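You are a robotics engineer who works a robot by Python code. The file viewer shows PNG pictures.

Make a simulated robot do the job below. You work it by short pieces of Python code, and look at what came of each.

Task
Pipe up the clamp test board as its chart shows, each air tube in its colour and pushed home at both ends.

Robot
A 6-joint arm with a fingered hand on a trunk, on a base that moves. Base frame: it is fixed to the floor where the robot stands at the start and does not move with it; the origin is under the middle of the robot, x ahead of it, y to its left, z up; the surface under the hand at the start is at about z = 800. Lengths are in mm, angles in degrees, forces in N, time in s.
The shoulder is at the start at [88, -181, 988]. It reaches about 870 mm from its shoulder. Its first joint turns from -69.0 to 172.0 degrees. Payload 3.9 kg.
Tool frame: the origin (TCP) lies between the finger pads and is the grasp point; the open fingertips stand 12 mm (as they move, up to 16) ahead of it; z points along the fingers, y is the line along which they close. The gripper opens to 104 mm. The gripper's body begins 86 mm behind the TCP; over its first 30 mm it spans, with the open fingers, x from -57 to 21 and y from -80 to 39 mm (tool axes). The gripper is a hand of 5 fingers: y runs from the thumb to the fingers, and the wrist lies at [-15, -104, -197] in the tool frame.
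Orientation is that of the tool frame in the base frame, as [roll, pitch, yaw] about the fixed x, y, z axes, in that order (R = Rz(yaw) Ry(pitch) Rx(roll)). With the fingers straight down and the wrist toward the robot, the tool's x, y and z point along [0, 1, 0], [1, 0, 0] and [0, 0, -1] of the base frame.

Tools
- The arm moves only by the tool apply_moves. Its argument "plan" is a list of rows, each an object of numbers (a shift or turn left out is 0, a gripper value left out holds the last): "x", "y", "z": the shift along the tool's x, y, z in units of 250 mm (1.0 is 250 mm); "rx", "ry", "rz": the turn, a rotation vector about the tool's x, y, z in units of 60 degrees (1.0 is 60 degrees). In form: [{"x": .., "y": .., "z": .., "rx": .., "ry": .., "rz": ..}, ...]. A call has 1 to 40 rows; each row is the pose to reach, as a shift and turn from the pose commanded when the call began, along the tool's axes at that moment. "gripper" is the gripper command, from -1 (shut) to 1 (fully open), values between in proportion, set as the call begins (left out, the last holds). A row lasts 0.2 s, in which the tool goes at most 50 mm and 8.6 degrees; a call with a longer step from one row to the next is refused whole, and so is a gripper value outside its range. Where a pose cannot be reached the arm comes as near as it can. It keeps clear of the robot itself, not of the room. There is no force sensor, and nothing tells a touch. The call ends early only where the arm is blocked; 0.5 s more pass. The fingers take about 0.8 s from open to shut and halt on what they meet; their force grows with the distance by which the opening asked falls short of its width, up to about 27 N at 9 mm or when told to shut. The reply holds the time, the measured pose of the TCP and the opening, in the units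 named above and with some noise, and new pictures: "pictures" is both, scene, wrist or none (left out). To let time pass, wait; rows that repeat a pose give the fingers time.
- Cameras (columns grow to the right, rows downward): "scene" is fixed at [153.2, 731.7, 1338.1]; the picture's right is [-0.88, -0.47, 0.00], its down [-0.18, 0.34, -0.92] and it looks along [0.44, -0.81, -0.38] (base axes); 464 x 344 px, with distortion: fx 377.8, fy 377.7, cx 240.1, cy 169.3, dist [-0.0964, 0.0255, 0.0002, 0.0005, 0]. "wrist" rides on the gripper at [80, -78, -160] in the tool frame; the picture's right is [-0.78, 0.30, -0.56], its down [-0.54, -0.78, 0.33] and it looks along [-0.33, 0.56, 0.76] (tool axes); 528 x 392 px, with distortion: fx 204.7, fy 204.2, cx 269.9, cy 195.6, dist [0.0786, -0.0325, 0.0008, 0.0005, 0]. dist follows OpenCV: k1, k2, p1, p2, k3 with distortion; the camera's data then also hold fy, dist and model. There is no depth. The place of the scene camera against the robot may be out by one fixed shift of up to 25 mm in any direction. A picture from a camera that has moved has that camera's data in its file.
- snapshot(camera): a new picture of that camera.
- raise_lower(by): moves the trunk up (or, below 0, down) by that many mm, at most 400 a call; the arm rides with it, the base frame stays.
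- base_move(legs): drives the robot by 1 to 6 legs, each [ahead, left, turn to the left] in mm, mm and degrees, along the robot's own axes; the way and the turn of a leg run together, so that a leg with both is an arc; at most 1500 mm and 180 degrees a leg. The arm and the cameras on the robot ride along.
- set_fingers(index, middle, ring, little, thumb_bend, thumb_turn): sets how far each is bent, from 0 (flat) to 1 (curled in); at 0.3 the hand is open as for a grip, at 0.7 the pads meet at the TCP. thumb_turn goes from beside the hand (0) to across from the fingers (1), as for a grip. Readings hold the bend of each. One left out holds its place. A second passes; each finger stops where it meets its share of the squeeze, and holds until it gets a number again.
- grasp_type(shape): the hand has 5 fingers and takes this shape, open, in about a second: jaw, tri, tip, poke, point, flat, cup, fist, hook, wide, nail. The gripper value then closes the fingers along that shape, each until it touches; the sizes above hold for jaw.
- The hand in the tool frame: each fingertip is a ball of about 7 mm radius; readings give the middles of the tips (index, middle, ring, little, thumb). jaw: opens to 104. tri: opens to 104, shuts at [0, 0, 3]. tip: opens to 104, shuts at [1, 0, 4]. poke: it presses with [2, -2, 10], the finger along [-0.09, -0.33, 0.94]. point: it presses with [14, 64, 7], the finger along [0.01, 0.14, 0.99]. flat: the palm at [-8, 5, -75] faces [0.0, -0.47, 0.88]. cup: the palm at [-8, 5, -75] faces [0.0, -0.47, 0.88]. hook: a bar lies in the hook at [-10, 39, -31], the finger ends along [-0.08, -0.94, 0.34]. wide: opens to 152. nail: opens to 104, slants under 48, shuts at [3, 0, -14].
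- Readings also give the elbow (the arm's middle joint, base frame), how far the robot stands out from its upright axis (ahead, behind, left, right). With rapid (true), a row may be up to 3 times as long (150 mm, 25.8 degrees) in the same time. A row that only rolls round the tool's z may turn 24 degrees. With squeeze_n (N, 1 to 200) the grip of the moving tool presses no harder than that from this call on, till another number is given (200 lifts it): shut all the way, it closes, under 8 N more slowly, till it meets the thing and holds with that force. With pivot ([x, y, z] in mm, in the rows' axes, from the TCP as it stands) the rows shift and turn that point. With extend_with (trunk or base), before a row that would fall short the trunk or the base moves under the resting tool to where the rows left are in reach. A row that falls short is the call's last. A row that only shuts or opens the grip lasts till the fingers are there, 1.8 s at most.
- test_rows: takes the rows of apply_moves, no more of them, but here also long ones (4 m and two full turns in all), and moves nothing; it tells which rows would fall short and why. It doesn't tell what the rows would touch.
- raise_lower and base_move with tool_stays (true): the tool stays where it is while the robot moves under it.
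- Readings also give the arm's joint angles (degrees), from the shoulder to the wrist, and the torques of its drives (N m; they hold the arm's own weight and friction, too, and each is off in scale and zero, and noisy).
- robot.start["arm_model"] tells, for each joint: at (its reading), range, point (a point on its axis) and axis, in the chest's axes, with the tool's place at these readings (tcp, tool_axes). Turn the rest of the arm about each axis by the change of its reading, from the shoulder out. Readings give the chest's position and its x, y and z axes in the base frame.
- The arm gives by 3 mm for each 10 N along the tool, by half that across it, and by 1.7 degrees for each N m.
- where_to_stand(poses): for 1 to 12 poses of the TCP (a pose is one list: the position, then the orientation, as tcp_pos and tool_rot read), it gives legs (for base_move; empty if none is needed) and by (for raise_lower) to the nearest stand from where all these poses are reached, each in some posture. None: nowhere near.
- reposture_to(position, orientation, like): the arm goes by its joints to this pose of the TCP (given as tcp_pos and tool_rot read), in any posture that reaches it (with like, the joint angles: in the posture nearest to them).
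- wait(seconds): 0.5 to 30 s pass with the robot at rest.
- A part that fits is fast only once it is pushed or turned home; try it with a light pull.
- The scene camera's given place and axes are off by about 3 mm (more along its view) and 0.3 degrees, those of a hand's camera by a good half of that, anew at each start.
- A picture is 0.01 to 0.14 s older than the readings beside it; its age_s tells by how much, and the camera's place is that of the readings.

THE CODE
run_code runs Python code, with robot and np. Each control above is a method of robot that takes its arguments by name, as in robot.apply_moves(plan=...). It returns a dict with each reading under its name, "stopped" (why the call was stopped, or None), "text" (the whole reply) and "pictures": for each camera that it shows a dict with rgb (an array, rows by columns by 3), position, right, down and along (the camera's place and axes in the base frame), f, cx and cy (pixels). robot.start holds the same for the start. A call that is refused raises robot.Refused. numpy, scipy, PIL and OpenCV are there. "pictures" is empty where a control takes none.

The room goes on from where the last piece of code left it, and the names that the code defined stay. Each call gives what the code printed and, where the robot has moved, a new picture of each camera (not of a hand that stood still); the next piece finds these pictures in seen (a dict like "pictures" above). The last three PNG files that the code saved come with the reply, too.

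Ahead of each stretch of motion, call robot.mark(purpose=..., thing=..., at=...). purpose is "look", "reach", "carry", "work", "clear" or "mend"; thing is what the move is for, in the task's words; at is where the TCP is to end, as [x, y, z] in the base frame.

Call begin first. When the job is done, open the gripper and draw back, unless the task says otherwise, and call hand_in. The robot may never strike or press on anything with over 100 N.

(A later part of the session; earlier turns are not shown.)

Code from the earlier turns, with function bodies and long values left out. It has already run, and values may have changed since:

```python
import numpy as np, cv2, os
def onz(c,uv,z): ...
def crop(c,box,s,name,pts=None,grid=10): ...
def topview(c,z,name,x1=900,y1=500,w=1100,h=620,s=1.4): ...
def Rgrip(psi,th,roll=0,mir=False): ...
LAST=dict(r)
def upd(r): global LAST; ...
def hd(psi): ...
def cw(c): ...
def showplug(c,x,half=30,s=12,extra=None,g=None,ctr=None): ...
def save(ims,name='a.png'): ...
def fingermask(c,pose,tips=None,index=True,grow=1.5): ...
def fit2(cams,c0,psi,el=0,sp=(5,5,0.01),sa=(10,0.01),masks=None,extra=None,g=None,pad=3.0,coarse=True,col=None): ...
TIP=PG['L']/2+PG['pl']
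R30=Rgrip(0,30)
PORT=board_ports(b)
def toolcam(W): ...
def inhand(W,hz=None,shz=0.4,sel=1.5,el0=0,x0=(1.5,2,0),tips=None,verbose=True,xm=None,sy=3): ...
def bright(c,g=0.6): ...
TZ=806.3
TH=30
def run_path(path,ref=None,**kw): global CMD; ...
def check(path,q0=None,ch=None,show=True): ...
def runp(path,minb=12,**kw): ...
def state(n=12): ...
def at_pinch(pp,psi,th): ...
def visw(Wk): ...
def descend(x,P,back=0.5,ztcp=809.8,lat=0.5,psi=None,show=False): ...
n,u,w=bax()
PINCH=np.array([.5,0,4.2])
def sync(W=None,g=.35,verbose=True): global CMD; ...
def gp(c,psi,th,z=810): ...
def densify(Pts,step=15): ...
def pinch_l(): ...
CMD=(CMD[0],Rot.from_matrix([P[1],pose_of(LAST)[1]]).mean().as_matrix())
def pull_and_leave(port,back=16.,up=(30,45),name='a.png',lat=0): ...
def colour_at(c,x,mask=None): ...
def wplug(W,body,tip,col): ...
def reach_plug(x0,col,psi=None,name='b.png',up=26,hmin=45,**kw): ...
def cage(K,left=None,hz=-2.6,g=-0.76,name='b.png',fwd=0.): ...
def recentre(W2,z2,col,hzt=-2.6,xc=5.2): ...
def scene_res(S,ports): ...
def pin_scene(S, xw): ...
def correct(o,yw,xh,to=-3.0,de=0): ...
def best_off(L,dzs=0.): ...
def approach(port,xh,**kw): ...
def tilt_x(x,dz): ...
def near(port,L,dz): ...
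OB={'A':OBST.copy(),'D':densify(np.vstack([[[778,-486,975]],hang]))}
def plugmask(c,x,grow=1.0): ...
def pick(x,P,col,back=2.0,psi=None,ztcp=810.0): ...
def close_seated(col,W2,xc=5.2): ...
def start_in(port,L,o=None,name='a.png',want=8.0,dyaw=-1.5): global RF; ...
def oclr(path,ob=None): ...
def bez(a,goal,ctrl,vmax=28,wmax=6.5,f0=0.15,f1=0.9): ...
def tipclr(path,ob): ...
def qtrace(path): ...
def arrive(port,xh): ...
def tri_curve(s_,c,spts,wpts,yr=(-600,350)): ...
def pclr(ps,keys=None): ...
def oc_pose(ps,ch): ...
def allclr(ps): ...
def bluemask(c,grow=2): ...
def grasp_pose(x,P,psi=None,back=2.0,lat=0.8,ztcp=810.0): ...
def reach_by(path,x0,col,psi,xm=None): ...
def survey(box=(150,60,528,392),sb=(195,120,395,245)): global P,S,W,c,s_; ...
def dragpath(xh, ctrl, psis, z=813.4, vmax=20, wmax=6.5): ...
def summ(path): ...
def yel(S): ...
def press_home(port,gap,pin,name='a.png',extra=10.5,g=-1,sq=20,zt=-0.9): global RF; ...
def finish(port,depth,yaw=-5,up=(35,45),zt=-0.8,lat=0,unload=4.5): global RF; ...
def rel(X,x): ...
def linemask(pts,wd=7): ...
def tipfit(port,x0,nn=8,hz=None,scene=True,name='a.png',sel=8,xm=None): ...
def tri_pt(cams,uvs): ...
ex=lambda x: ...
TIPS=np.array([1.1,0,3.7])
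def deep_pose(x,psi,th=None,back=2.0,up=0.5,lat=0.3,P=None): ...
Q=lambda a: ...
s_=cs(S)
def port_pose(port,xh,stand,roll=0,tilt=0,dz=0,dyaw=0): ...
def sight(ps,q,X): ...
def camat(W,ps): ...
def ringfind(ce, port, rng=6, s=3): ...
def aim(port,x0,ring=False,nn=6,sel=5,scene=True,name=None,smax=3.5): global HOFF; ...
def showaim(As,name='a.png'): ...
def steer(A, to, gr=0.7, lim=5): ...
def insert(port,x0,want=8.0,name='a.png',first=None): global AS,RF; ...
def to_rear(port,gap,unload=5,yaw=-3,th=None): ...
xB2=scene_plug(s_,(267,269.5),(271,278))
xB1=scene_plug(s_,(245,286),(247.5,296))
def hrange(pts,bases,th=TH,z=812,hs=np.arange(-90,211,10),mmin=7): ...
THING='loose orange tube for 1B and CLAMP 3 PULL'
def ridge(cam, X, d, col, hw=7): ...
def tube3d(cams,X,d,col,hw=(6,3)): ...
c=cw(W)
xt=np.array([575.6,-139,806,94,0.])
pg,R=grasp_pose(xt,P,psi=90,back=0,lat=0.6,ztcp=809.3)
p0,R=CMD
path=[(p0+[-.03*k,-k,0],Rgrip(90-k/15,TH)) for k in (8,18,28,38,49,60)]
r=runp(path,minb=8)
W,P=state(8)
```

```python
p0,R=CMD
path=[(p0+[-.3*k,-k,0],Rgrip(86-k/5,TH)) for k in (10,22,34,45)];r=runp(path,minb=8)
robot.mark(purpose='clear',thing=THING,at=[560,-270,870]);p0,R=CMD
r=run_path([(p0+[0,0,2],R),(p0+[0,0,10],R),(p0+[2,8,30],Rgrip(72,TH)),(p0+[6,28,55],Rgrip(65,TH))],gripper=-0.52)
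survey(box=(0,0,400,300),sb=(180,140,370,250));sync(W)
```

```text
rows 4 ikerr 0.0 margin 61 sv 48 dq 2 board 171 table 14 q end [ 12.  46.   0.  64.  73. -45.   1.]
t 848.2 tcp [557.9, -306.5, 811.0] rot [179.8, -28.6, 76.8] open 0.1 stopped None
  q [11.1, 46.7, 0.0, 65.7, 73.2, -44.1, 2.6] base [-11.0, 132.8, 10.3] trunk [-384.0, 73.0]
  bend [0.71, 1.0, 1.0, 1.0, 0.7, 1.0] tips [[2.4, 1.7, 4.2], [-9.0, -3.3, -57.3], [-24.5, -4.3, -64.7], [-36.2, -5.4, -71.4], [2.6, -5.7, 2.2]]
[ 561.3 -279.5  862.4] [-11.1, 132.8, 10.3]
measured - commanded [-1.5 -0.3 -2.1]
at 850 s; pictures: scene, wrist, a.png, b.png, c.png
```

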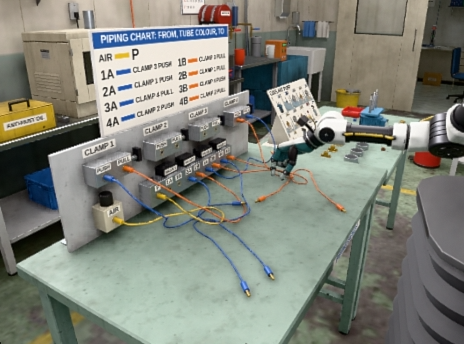

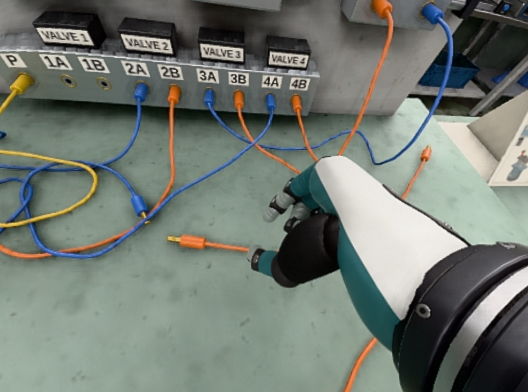

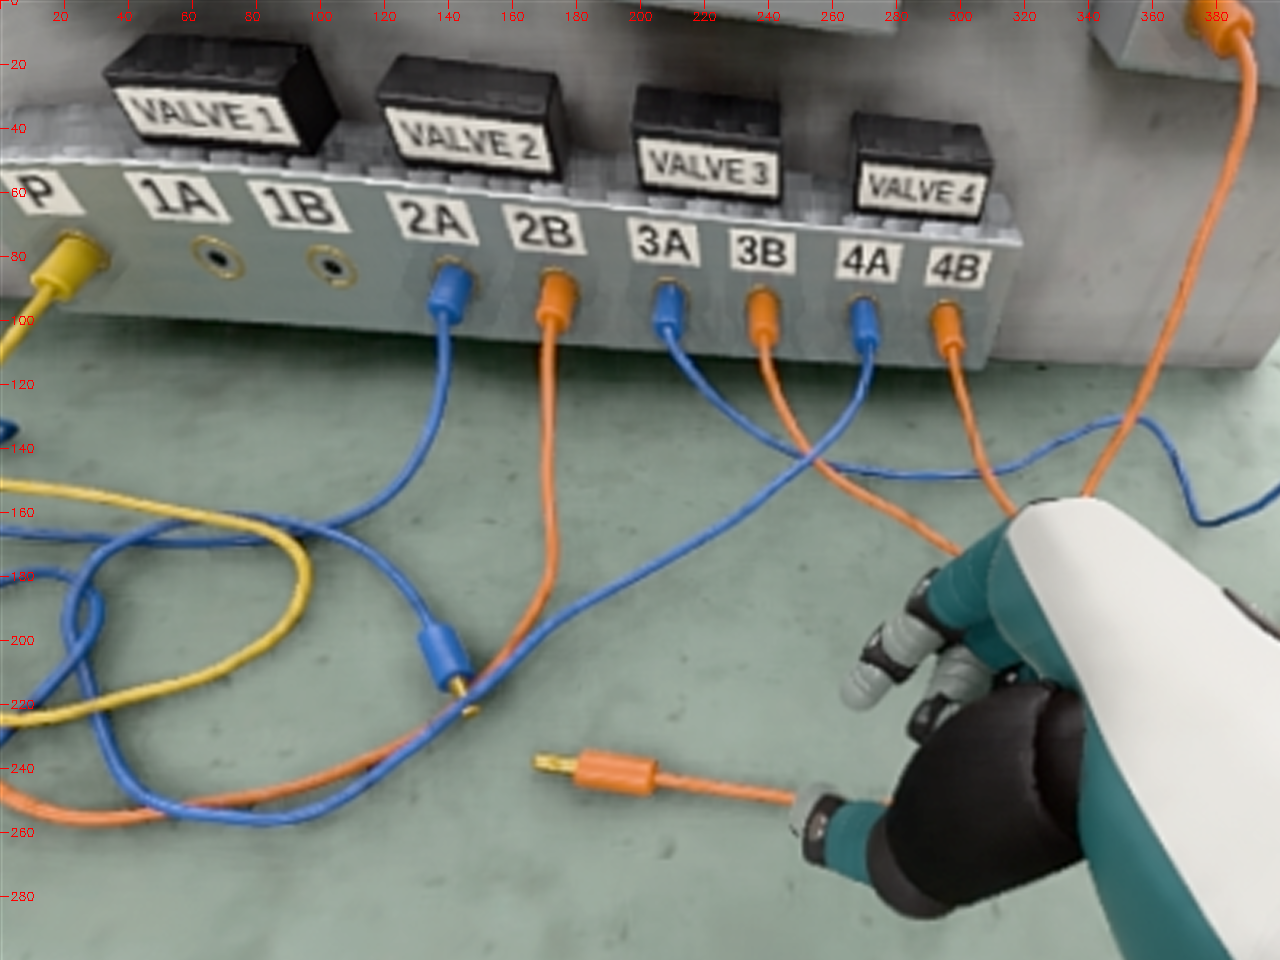

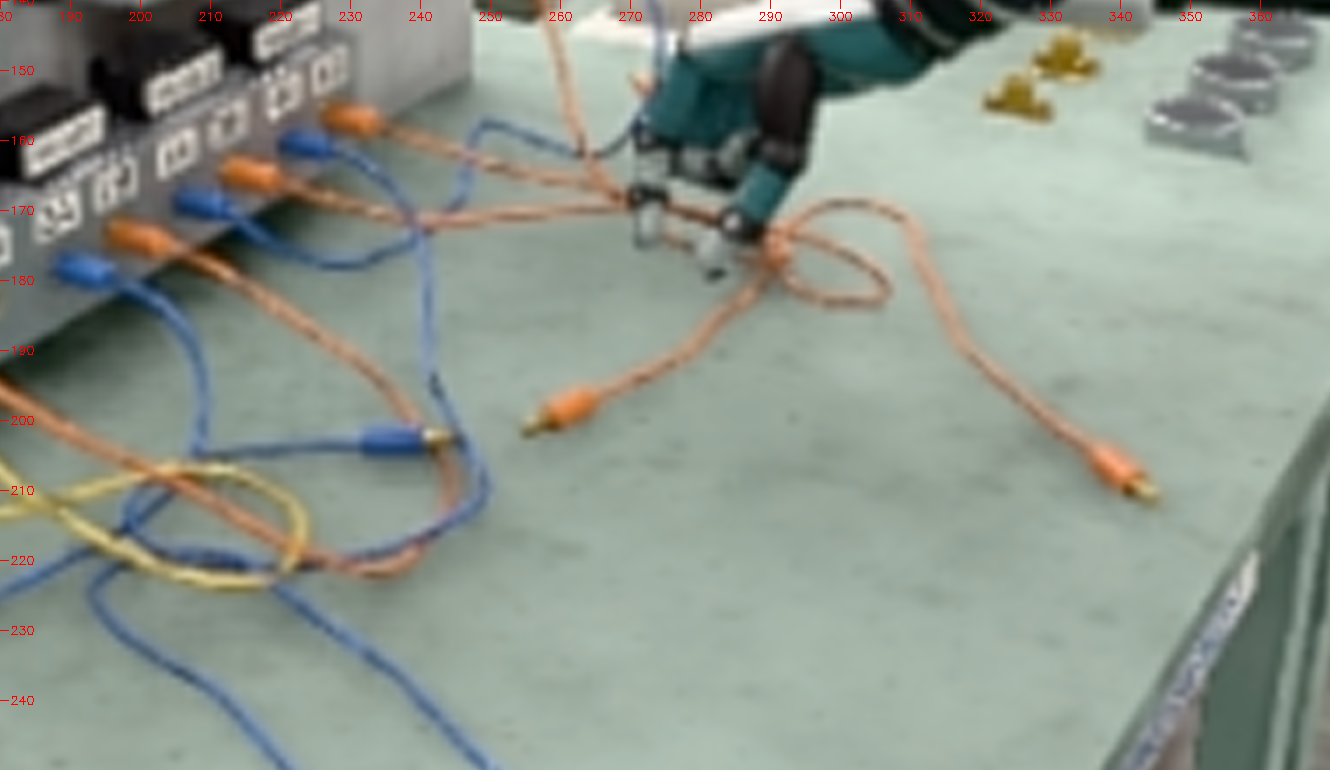

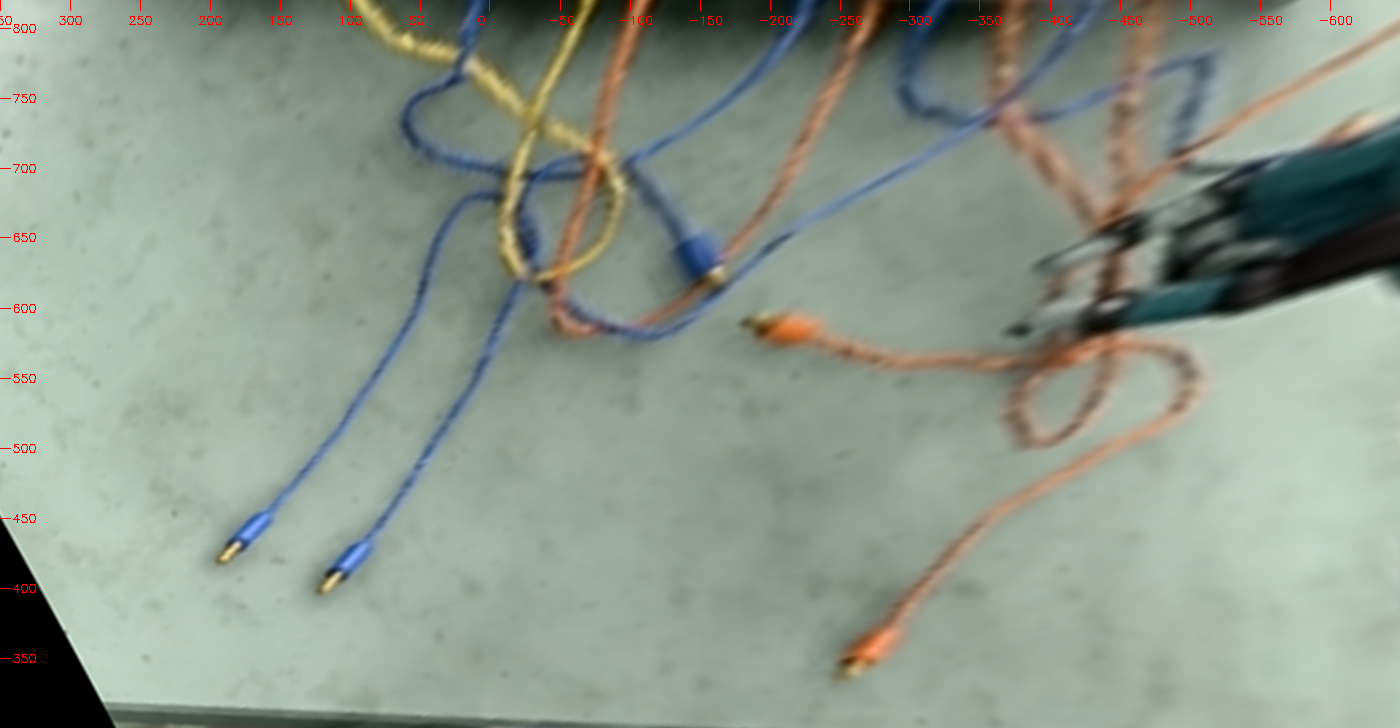

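```python
xH1=wplug(W,(192,241),(168,238.5),'orange')
X,rr=tri_pt([c,s_],[(139,205),(236,203)]);print(X,rr)
lm=linemask([(120,240),(135,228),(148,217),(160,206),(170,196)],5)
xc,sd,e=fit2([c,s_],X,-150,el=5,sp=(4,4,3),sa=(10,8),masks=[lm,linemask([(242,195),(246,204),(249,210)],2)],coarse=False);print(xc,sd,e)
save([showplug(bright(c,.8),xc,30,12),showplug(bright(s_,.8),xc,16,22)],'a.png')
OB['C']=densify([PORT['4A'],(760,-313,854),(725,-300,845),(686,-260,832),(645,-200,818),(612,-160,813),(582,-120,806),(585,-75,806)],10)
OB['E']=densify([PORT['2B'],(767,-177,855),(720,-180,845),(660,-175,822),(615,-150,804),(590,-100,803),(582,-55,812),(595,-25,826),(620,5,848),(660,45,885),(700,85,930),(740,108,965),(775,112,975),PORT['C1PULL']],10)
OB['Y']=densify([PORT['P'],(774,6,855),(752,8,853),(720,8,846),(680,8,836),(640,5,828),(610,-10,826),(615,-45,824),(650,-70,820),(690,-60,820),(715,-15,830),(722,40,843),(719,75,850),(723,110,849),(737,139,851),(762,161,854),PORT['AIR']],10)
OBST=np.vstack(list(OB.values()));print(allclr(gp(xc,xc[3]+180,TH,812)))
```

```text
plug [ 579.2 -205.3   75.2] sd [0.1 0.1 0.2] e 5.6 colour o !!! NOT FOUND
[ 632.7 -141.4  805.7] [array([-0.2, -0.9]), array([0.3, 0.2])]
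[ 631.4 -141.8  805.5 -152.2    2.3] [0.3 0.2 0.4 0.3 0.9] 8.817408607865236
([20.0, 10.0, 0.0, 69.0, -22.0, -54.0, 89.0], 'mg 33 sv 82 board 145 table 1', {0: (-2, [637.0, -162.0, 813.0]), 1: (10, [605.0, -129.0, 804.0]), 2: (3, [645.0, -167.0, 816.0]), 5: (13, [627.0, -178.0, 815.0]), 6: (18, [621.0, -170.0, 814.0])})
at 850 s; pictures: a.png
```

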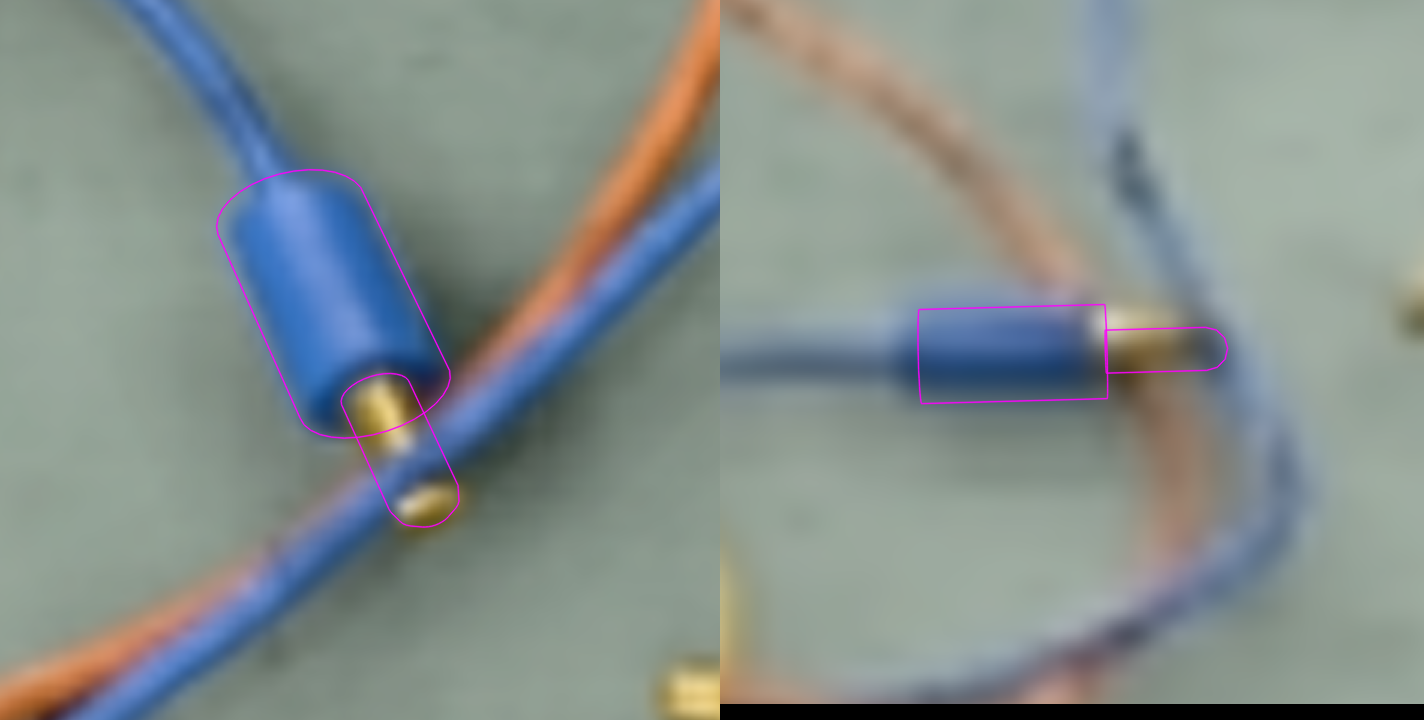

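```python
import inspect
W,P=state()
```

```text
at 850 s; pictures: none, as the robot has not moved
```

```python
survey()
```

```text
[ 561.3 -279.5  862.4] [-11.1, 132.8, 10.3]
at 850 s; pictures: a.png, b.png, c.png
```

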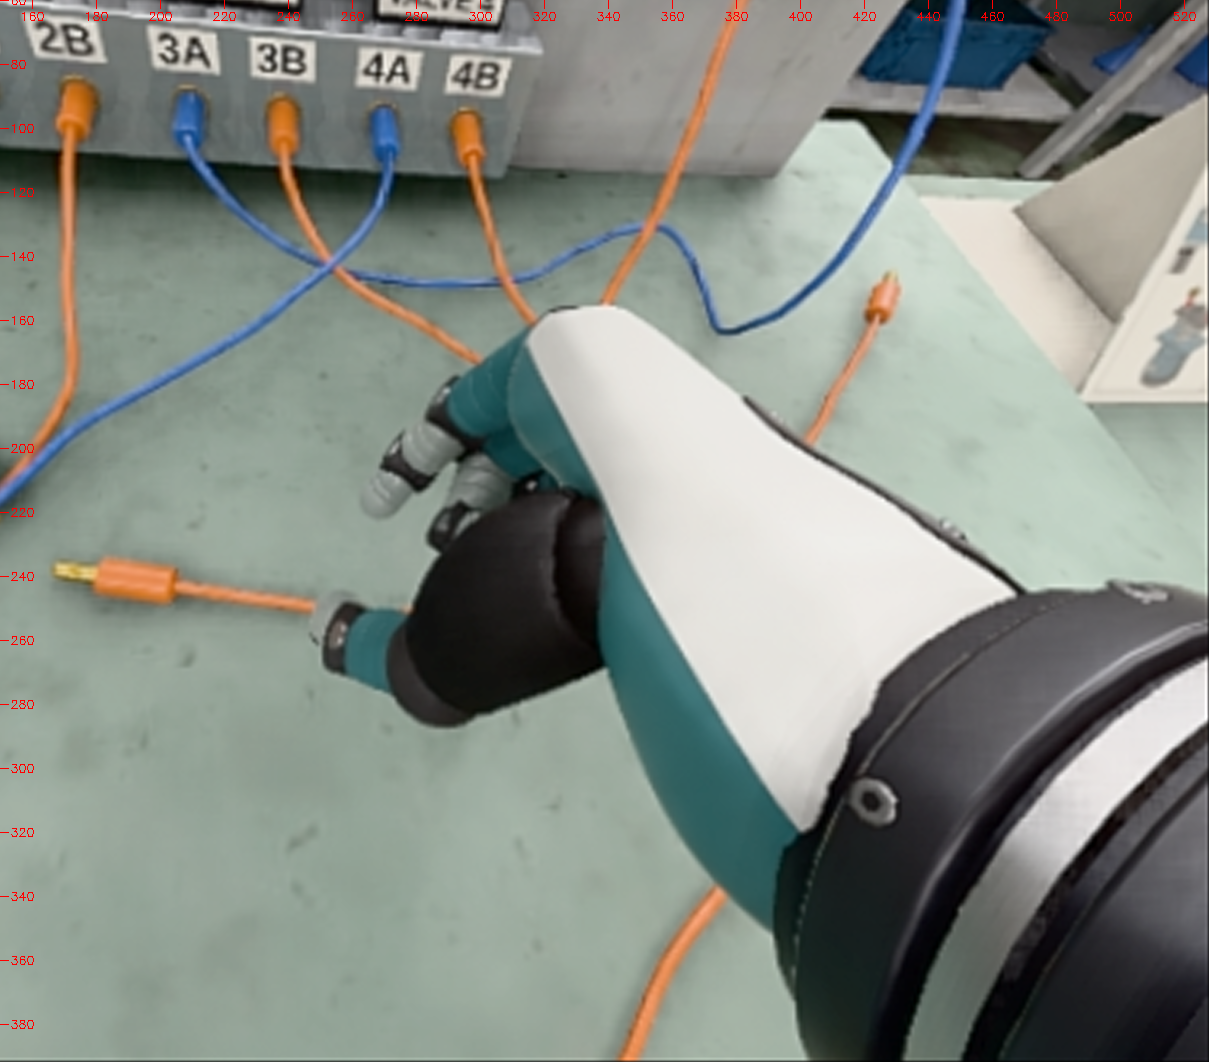

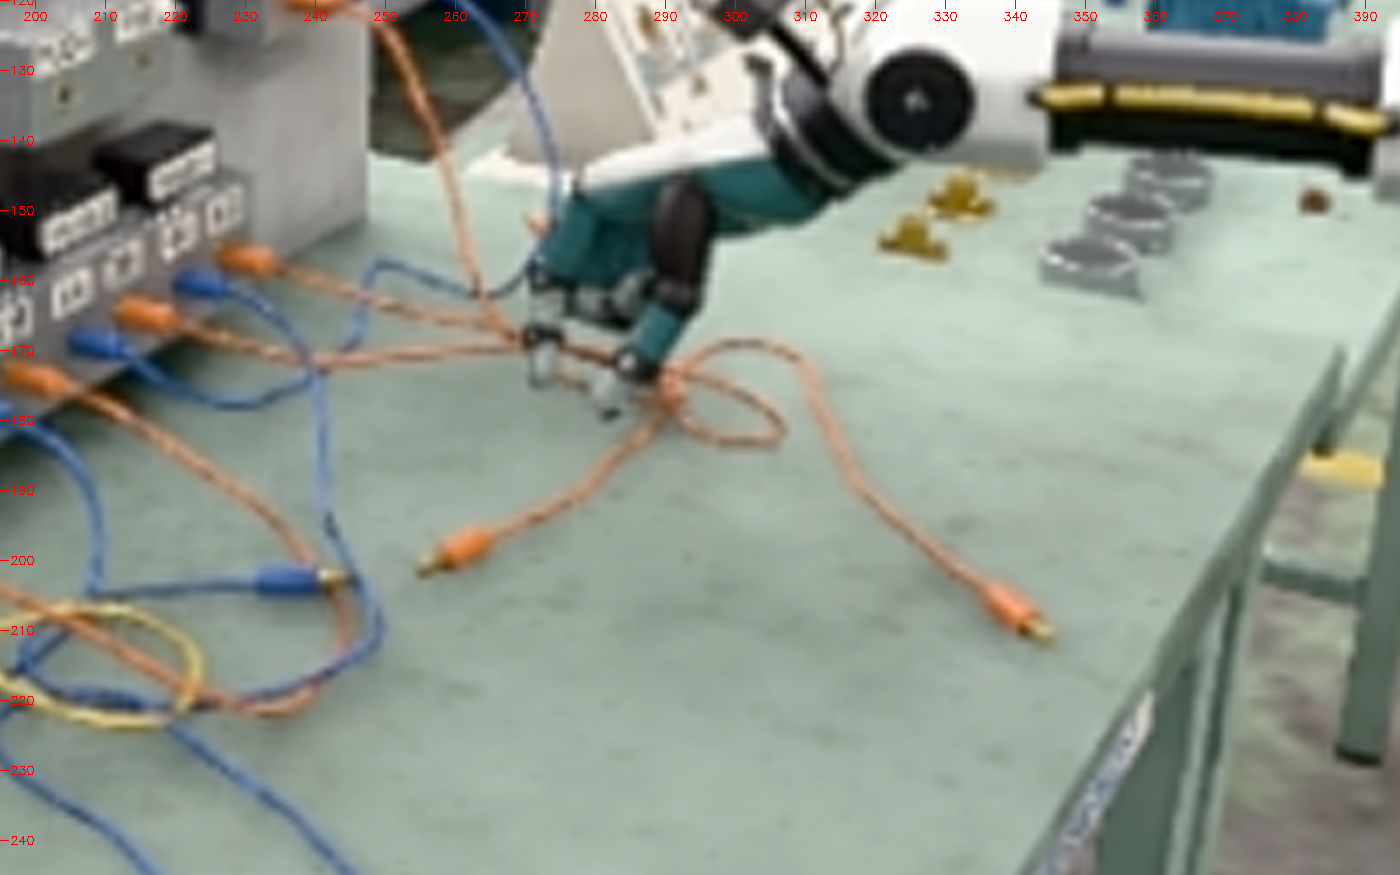

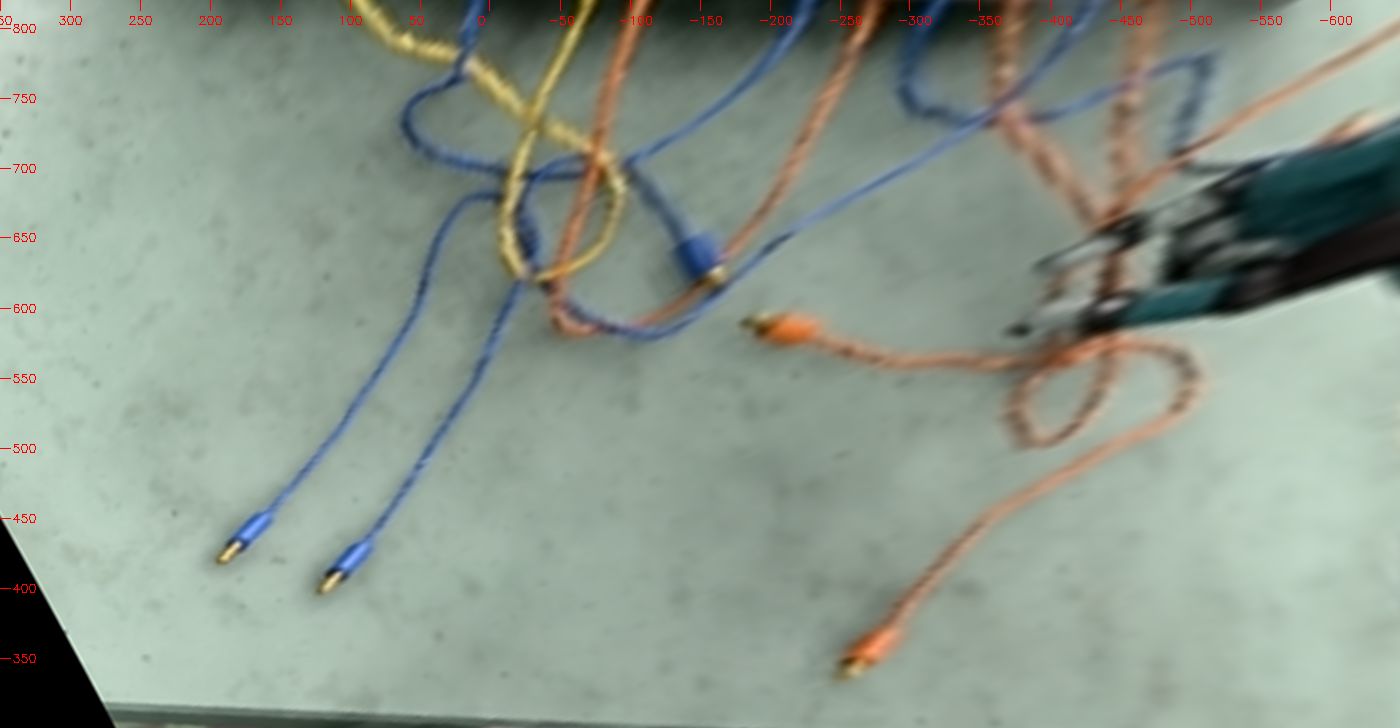

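```python
crop(bright(c,.8),(0,0,300,330),4.5,'a.png',None,20)
crop(bright(s_,.85),(60,60,300,290),6,'b.png',None,20)
for k,v in PORT.items():print(k,v.round(1))
print(n,u,w,TH,PINCH,TIPS,TIP,TZ,xc,xH1,xB1,xB2)
print(LAST['text'] if 'text' in LAST else LAST)
```

```text
P [804.2   3.6 855.2]
AIR [811.4 163.2 855.2]
1A [802.  -45.3 855.2]
1B [800.1 -86.9 855.2]
C1PUSH [812.  175.1 974.9]
C1PULL [809.1 111.2 974.9]
2A [ 797.9 -135.   855.2]
2B [ 796.1 -176.6  855.2]
C2PUSH [803.  -24.2 974.9]
C2PULL [800.1 -88.1 974.9]
3A [ 793.9 -224.6  855.2]
3B [ 792.  -266.2  855.2]
C3PUSH [ 794.  -223.5  974.9]
C3PULL [ 791.1 -287.4  974.9]
4A [ 789.8 -314.3  855.2]
4B [ 787.9 -355.9  855.2]
C4PUSH [ 785.  -422.8  974.9]
C4PULL [ 782.1 -486.7  974.9]
[ 1. -0.  0.] [0. 1. 0.] [0. 0. 1.] 28 [0.5 0.  4.2] [1.1 0.  3.7] 28.9 806.3 [ 631.4 -141.8  805.5 -152.2    2.3] [ 579.2 -205.3  806.3   75.2   -0. ] [437.8 176.6 806.3 134.   -0. ] [417.7 105.6 806.3 137.7   0. ]
time_s: 849.5
tcp_pos: [561.7, -278.4, 862.8]
tool_rot: [180.0, -28.2, 64.5]
opening: 25.7
shape: tip
bend: [0.59, 0.93, 0.96, 0.97, 0.6, 1.0]
fingertips: [[-0.2, 19.6, 4.4], [-8.0, -3.7, -47.1], [-25.2, -7.0, -56.0], [-35.7, -8.1, -61.8], [0.2, -19.7, 3.3]]
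joint angles: [1.0, 48.4, 0.0, 86.9, 46.8, -42.9, 43.6]
joint torques: [9.27, 12.39, -0.08, 4.02, -0.82, 0.92, -0.05]
elbow: [107.0, -283.3, 1061.0]
joints allow a turn about the tool's z of: [110.0, -70.0]
trunk travel left (down, up): [-384.0, 73.0]
robot x, y, heading: [-11.1, 132.8, 10.3]
stands out: [525.0, 306.0, 284.0, 594.0]
chest position: [-32.8, 121.6, 1281.7]
chest axes: [[0.9841, 0.1769, -0.0155], [-0.1769, 0.9842, 0.0036], [0.0159, -0.0008, 0.9999]]
at 850 s; pictures: a.png, b.png
```

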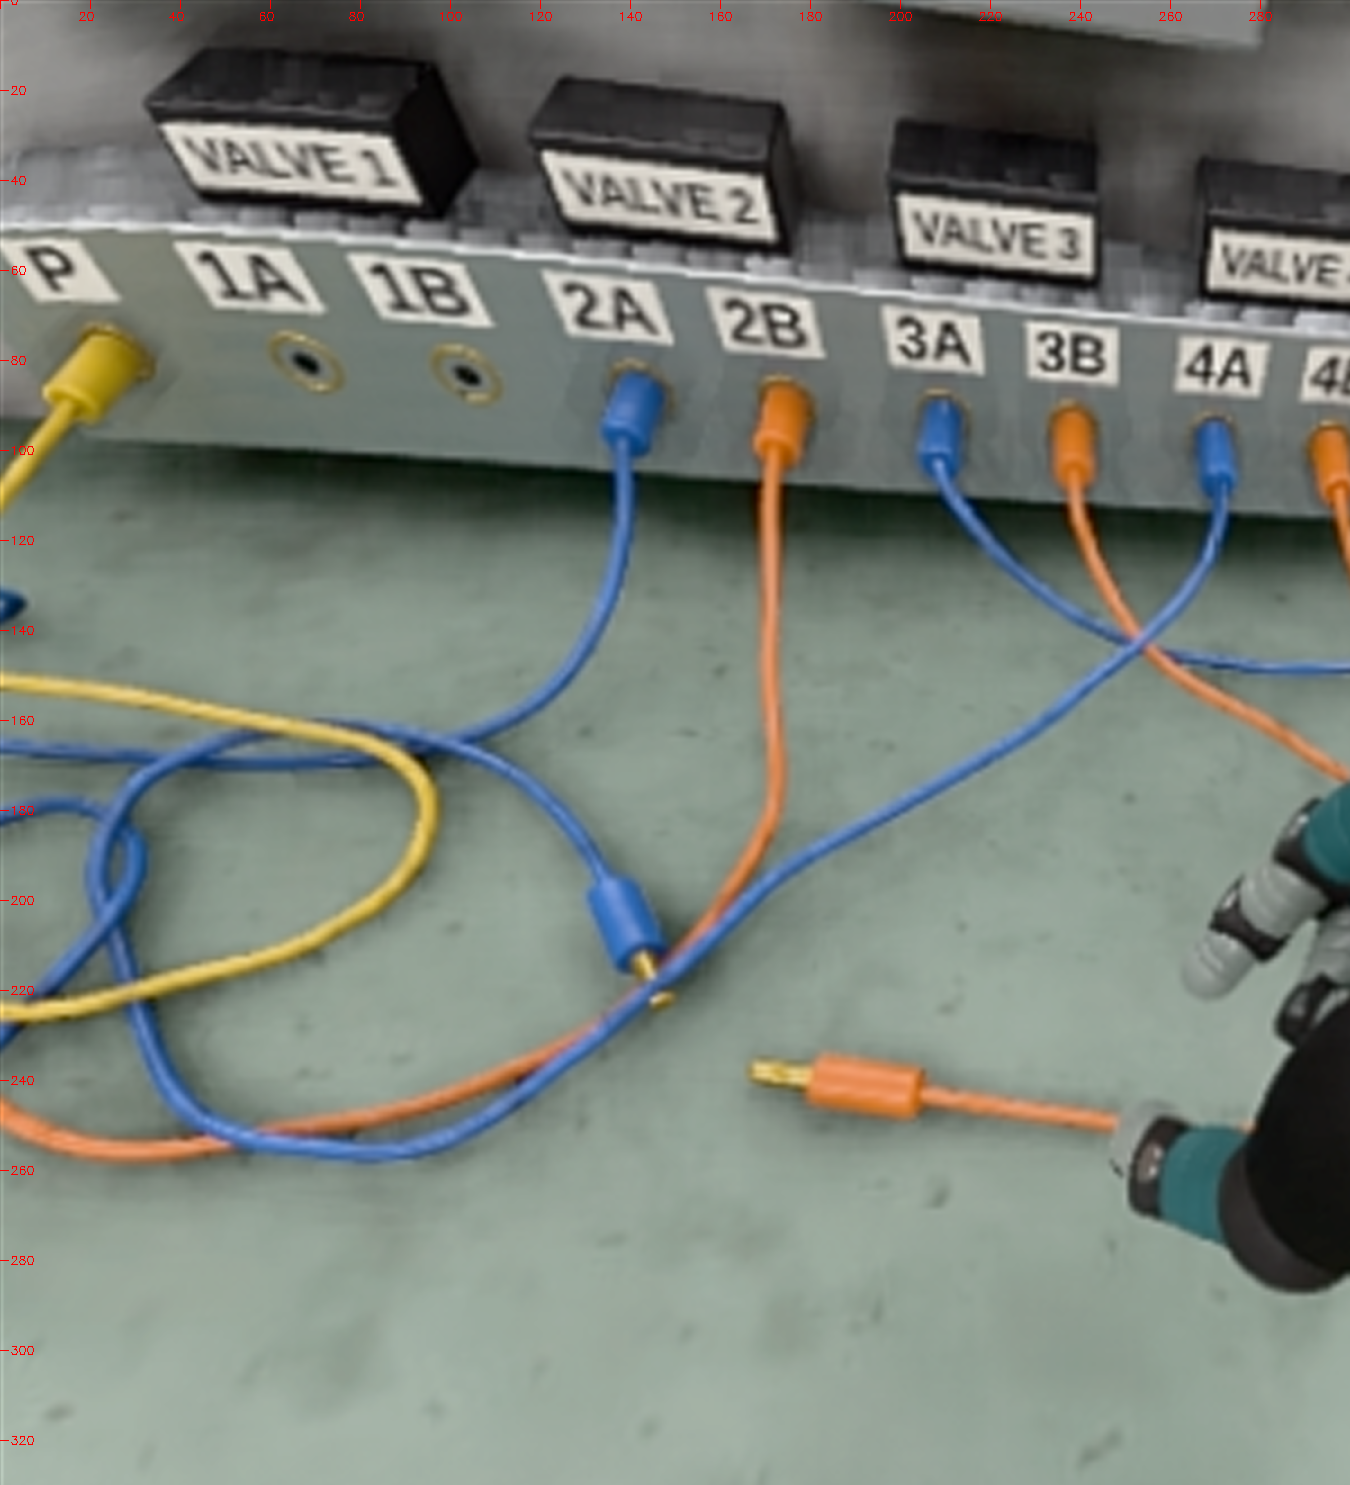

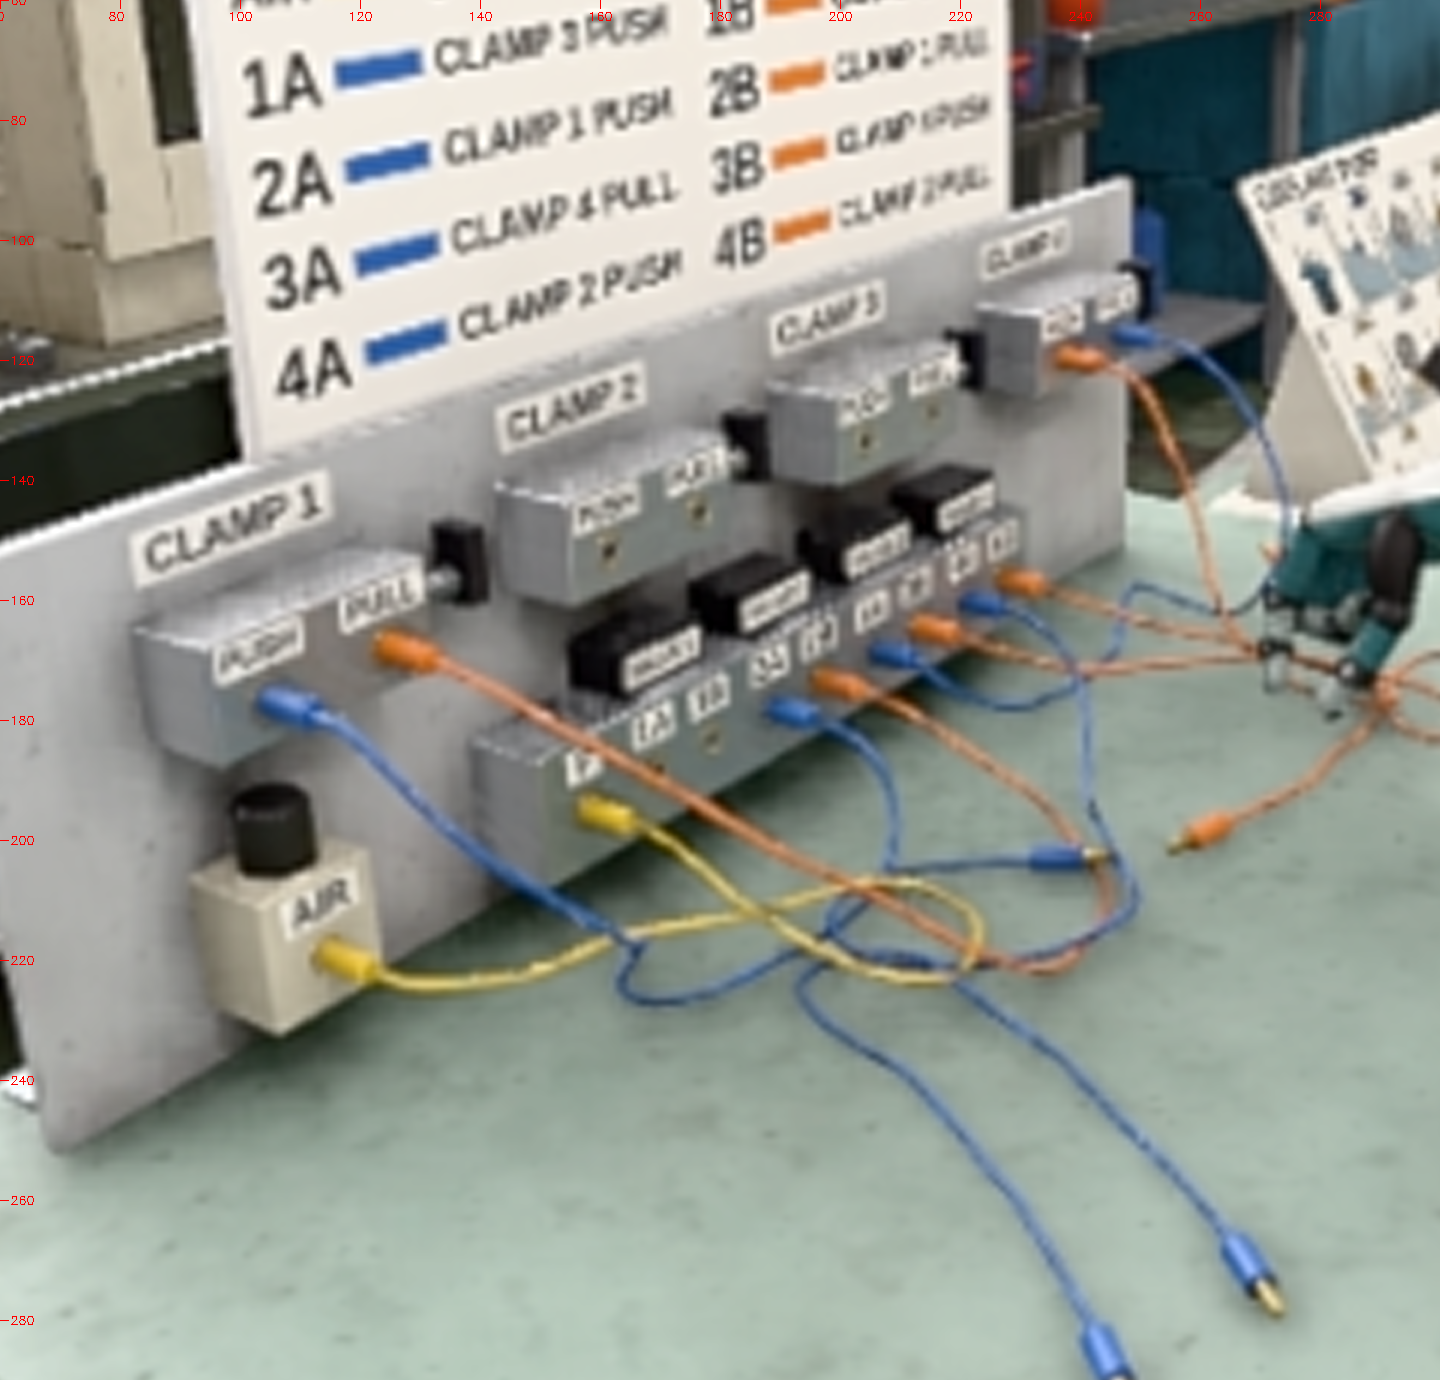

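```python
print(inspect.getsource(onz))
Epx=[(171,160),(172,175),(169,187),(164,196),(157,206),(147,217),(135,228),(120,236),(100,243)]
Ept=np.array([onz(c,p,802.4) for p in Epx]);print(Ept.round(0))
a=28
for b in (0,3,5,7):
    ctr=xc[:2]+b*hd(a)[:2]
    for half in (19.6,16):
        ti=ctr+half*hd(a-90)[:2]
        from scipy.interpolate import interp1d
        Ed=interp1d(np.arange(len(Ept)),Ept[:,:2],axis=0)(np.linspace(0,len(Ept)-1,200))
        print(b,half,ti.round(0),np.linalg.norm(Ed-ti,axis=1).min().round(1))
topview(c,803,'a.png',x1=740,y1=20,w=280,h=200,s=5)
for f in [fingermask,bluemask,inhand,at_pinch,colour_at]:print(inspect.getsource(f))
```

```text
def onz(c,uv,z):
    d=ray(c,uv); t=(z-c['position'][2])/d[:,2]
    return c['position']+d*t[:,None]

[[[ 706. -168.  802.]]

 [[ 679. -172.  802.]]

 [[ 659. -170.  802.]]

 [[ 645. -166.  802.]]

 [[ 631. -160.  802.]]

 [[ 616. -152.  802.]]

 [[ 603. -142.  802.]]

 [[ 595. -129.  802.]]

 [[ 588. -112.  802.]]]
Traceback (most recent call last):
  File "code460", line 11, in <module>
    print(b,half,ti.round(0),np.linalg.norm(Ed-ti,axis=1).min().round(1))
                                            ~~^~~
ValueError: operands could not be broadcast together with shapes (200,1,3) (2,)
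at 850 s; pictures: none, as the robot has not moved
```

```python
Ept=Ept.reshape(-1,3)
Ed=interp1d(np.arange(len(Ept)),Ept[:,:2],axis=0)(np.linspace(0,len(Ept)-1,200))
for b in (0,3,5,7,9):
    ctr=xc[:2]+b*hd(a)[:2]
    for half in (19.6,16.5):
        ti=ctr+half*hd(a-90)[:2]
        print(b,half,ti.round(0),np.linalg.norm(Ed-ti,axis=1).min().round(1))
topview(c,803,'a.png',x1=740,y1=20,w=280,h=200,s=5)
```

```text
0 19.6 [ 641. -159.] 4.9
0 16.5 [ 639. -156.] 6.9
3 19.6 [ 643. -158.] 7.2
3 16.5 [ 642. -155.] 9.2
5 19.6 [ 645. -157.] 8.8
5 16.5 [ 644. -154.] 10.7
7 19.6 [ 647. -156.] 10.3
7 16.5 [ 645. -153.] 12.3
9 19.6 [ 649. -155.] 11.9
9 16.5 [ 647. -152.] 13.8
at 850 s; pictures: a.png
```

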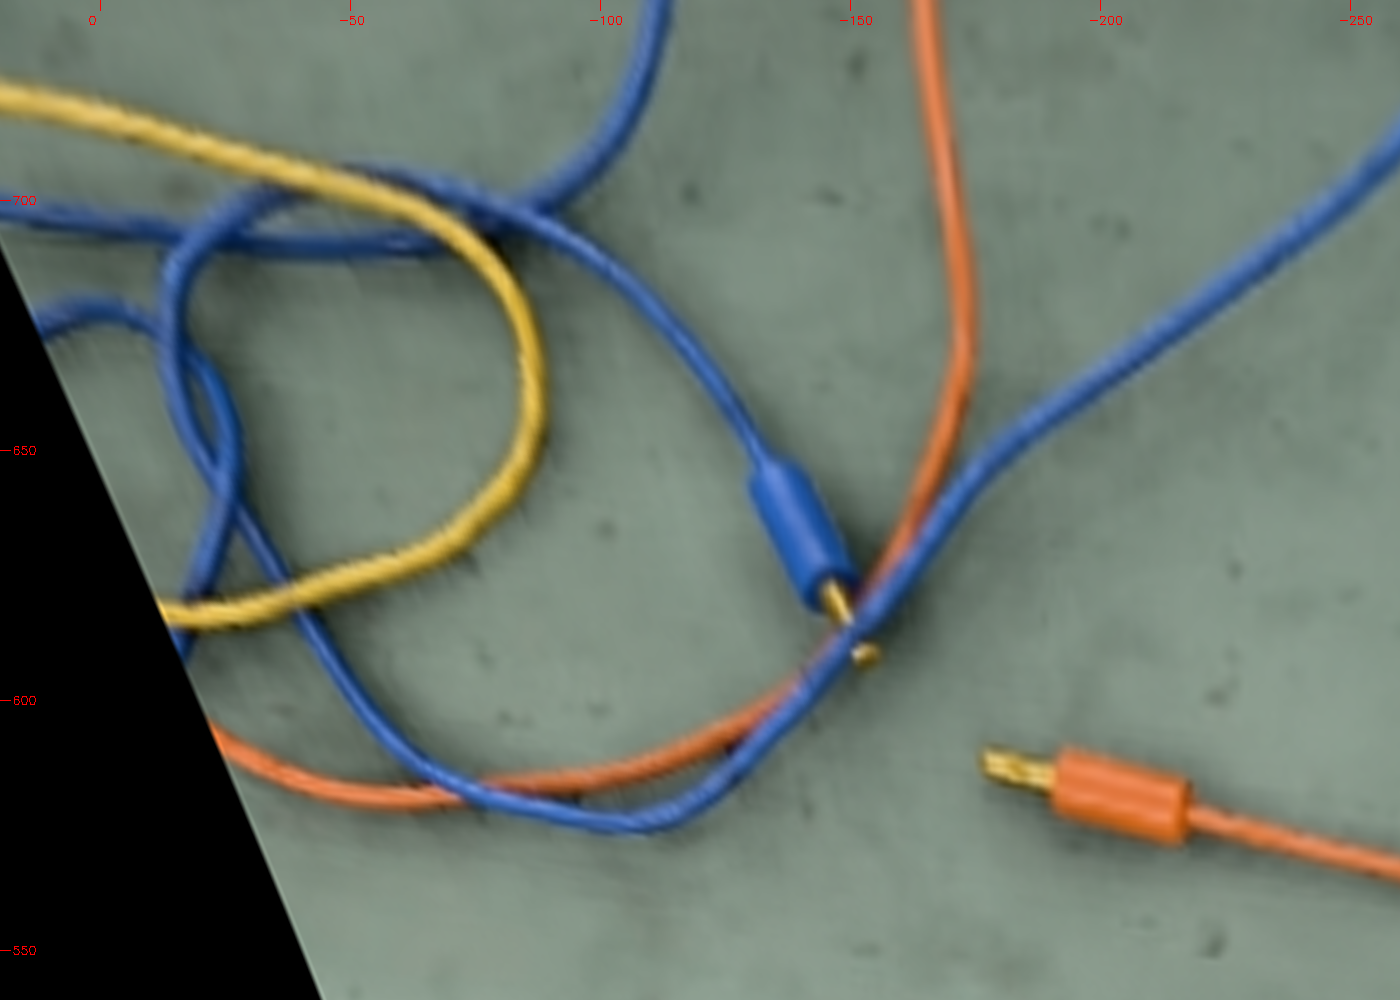

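```python
THING='blue tube from 4A, free plug'
goal=gp(xc[:2]+4*hd(28)[:2],28,TH,836)
path=bez(CMD,goal,[(590,-220,868),(625,-155,858)],26,6.5,0.05,0.85)
qtrace(path);print(summ(path))
print(allclr(gp(xc[:2]+4*hd(28)[:2],28,TH,810)))
hrange([(520,-80),(500,-70),(480,-60),(579,-205),(418,106),(438,177)],[(-11.1,132.8,10.3),(25,164,36),(25,164,28),(25,220,30),(25,280,28),(0,200,20)])
```

```text
[ 568. -267.  865.] [64. 28. -0.] [  3.  46.   0.  86.  44. -45.  43.] [ 0. 58. 64.  3.]
[ 578. -246.  865.] [58. 28. -0.] [  5.  40.   0.  88.  32. -48.  53.] [ 0. 56. 74. 12.]
[ 587. -229.  864.] [52. 28. -0.] [  7.  35.   0.  88.  21. -52.  60.] [ 0. 56. 83. 11.]
[ 595. -214.  863.] [46. 28.  0.] [ 10.  29.   0.  88.  11. -55.  67.] [ 0. 52. 90. 10.]
[ 602. -198.  861.] [40. 28. -0.] [ 12.  24.   0.  86.   2. -58.  73.] [ 0. 47. 94.  9.]
[ 611. -182.  857.] [34. 28. -0.] [ 15.  19.   0.  83.  -7. -60.  79.] [ 0. 42. 94.  9.]
[ 622. -162.  851.] [29. 28.  0.] [ 18.  13.   0.  79. -16. -61.  85.] [ 0. 36. 93.  9.]
[ 629. -147.  843.] [28. 28.  0.] [ 20.  11.   0.  75. -20. -60.  86.] [ 0. 34. 90.  4.]
[ 633. -141.  836.] [28. 28.  0.] [ 21.  10.   0.  73. -21. -58.  87.] [ 0. 33. 88.  2.]
rows 9 ikerr 0.0 margin 33 sv 64 dq 12 board 141 table 40 q end [ 21.  10.   0.  73. -21. -58.  87.]
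obst 11.0 pin 38
True
([21.0, 10.0, 0.0, 68.0, -23.0, -54.0, 89.0], 'mg 33 sv 81 board 141 table -1', {0: (2, [637.0, -162.0, 813.0]), 1: (13, [605.0, -129.0, 804.0]), 2: (0, [645.0, -167.0, 816.0]), 5: (11, [627.0, -178.0, 815.0]), 6: (13, [621.0, -170.0, 814.0])})
(-11.1, 132.8, 10.3) -50..150 | -50..160 | -40..170 | -40..100 | 90..170 | 110..190
(25, 164, 36) -10..40,140..190 | -10..50,150..200 | -10..50,160..200 | -20..0 | 40..200 | 60..190
(25, 164, 28) -20..60,120..180 | -20..60,130..180 | -20..60,130..190 | -40..40,100..120 | 60..190 | 80..180
(25, 220, 30) -20..40,130..170 | -20..40,130..180 | -20..40,140..190 | -50..20,100..100 | -20..-20,10..190 | 50..190
(25, 280, 28) -30..20,120..140 | -30..20,130..160 | -20..20,130..180 | -60..20,80..80 | -20..70,150..190 | 20..190
(0, 200, 20) -40..150 | -30..160 | -30..170 | -60..100 | 50..180 | 70..170
at 850 s; pictures: none, as the robot has not moved
```

```python
robot.mark(purpose='reach',thing=THING,at=gp(xc[:2]+4*hd(28)[:2],28,TH,810)[0].round(0).tolist())
r=runp(path,minb=8,gripper=-0.59)
W,P=state(8);c=cw(W);m=fingermask(c,P)
x,sd,e=fit2([c],[xc[0],xc[1],TZ],xc[3],masks=[m]);print('plug',x,'e %.1f'%e,sd);sync(W)
print(r['fingertips'])
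save([showplug(bright(c,.8),x,60,8)],'b.png')
```

```text
rows 9 ikerr 0.0 margin 33 sv 64 dq 12 board 141 table 40 q end [ 21.  10.   0.  73. -21. -58.  87.]
t 851.8 tcp [634.9, -139.6, 837.5] rot [-179.5, -28.2, 27.6] open 20.0 stopped None
  q [20.8, 9.9, 0.0, 73.6, -20.8, -58.9, 87.0] base [-11.0, 132.8, 10.3] trunk [-384.0, 73.0]
  bend [0.61, 0.93, 0.95, 0.96, 0.62, 1.0] tips [[0.6, 17.3, 4.2], [-8.8, -4.0, -46.1], [-25.2, -7.2, -54.9], [-36.2, -8.3, -60.6], [-0.3, -19.4, 2.8]]
plug [ 632.8 -140.9  806.3 -151.5    0. ] e 10.0 [0.2 0.2 0.  0.8 0. ]
measured - commanded [2.1 0.8 1. ]
[[0.6, 17.3, 4.2], [-8.8, -4.0, -46.1], [-25.2, -7.2, -54.9], [-36.2, -8.3, -60.6], [-0.3, -19.4, 2.8]]
at 852 s; pictures: scene, wrist, b.png
```

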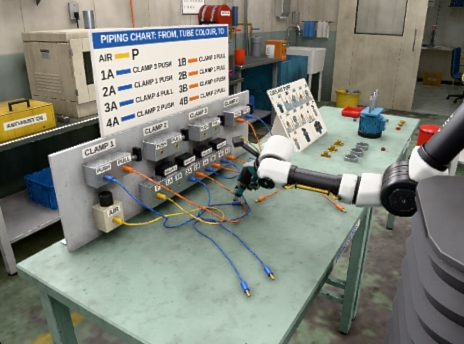

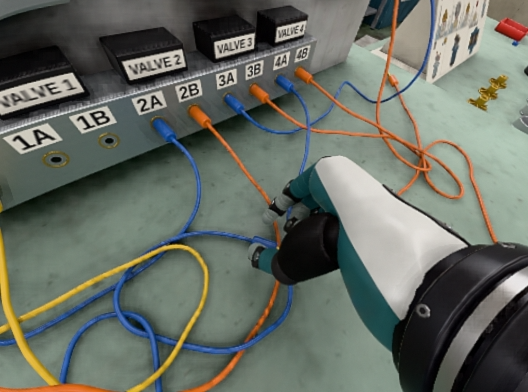

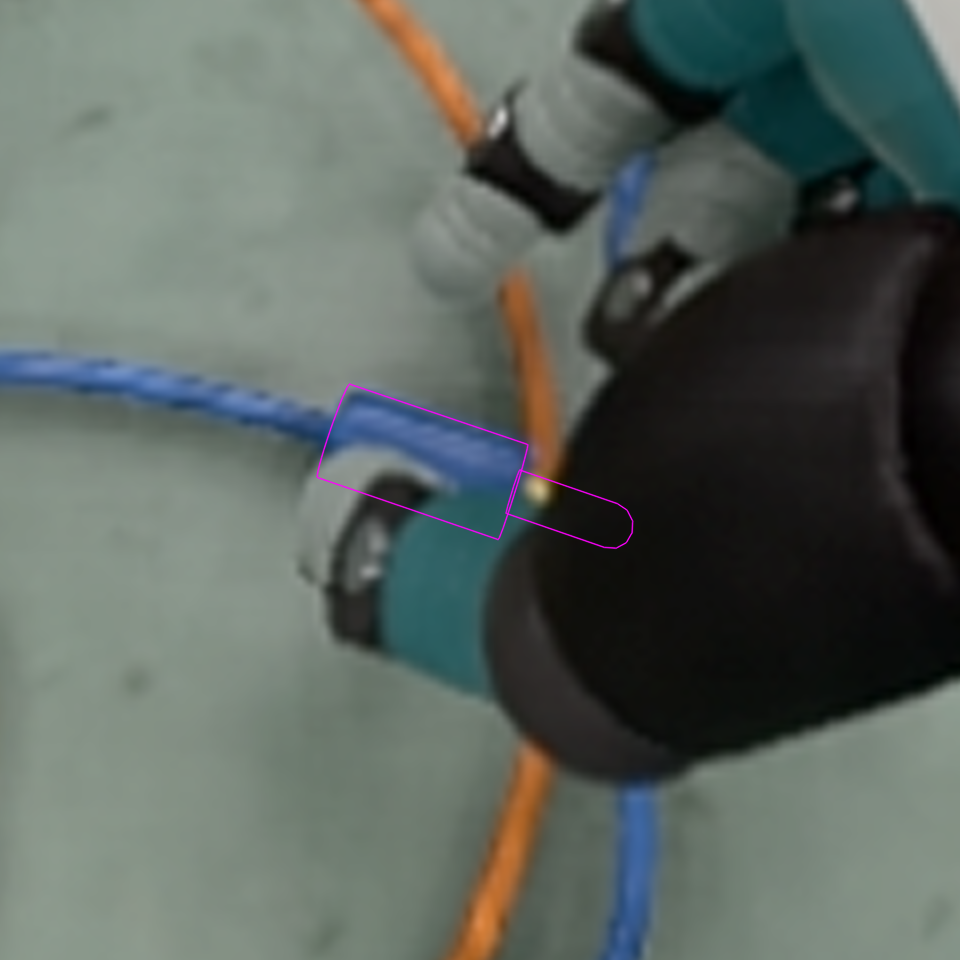

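```python
xc=x.copy()
r=descend(xc,P,back=3.0,ztcp=810.0,psi=28.5,lat=0.6)
r=upd(robot.apply_moves(plan=[dict(x=0)]*5,gripper=-1,squeeze_n=8))
W,P=state(8);print(r['fingertips'],r['tcp_pos'],P[0],'visw',visw(W)[3])
ct=toolcam(W);m=fingermask(ct,(np.zeros(3),R30),None,grow=1.0)
xh,sd,e=fit2([ct],[0,2,-5.8],180,0,sp=(6,3,.12),sa=(10,.45),masks=[m]);print(xh,e)
save([showplug(bright(ct,.8),xh,50,8)],'c.png')
```

```text
[[1.3, 7.6, 4.3], [-8.6, -4.4, -52.7], [-24.7, -6.7, -60.4], [-36.4, -7.1, -66.2], [1.1, -13.0, 3.5]] [632.2, -139.8, 812.2] [ 633.5 -141.   811.9] visw 7.599999999999568
[ -0.2   3.2  -5.8 179.8   0.1] 7.4537645249462825
at 854 s; pictures: scene, wrist, c.png
```

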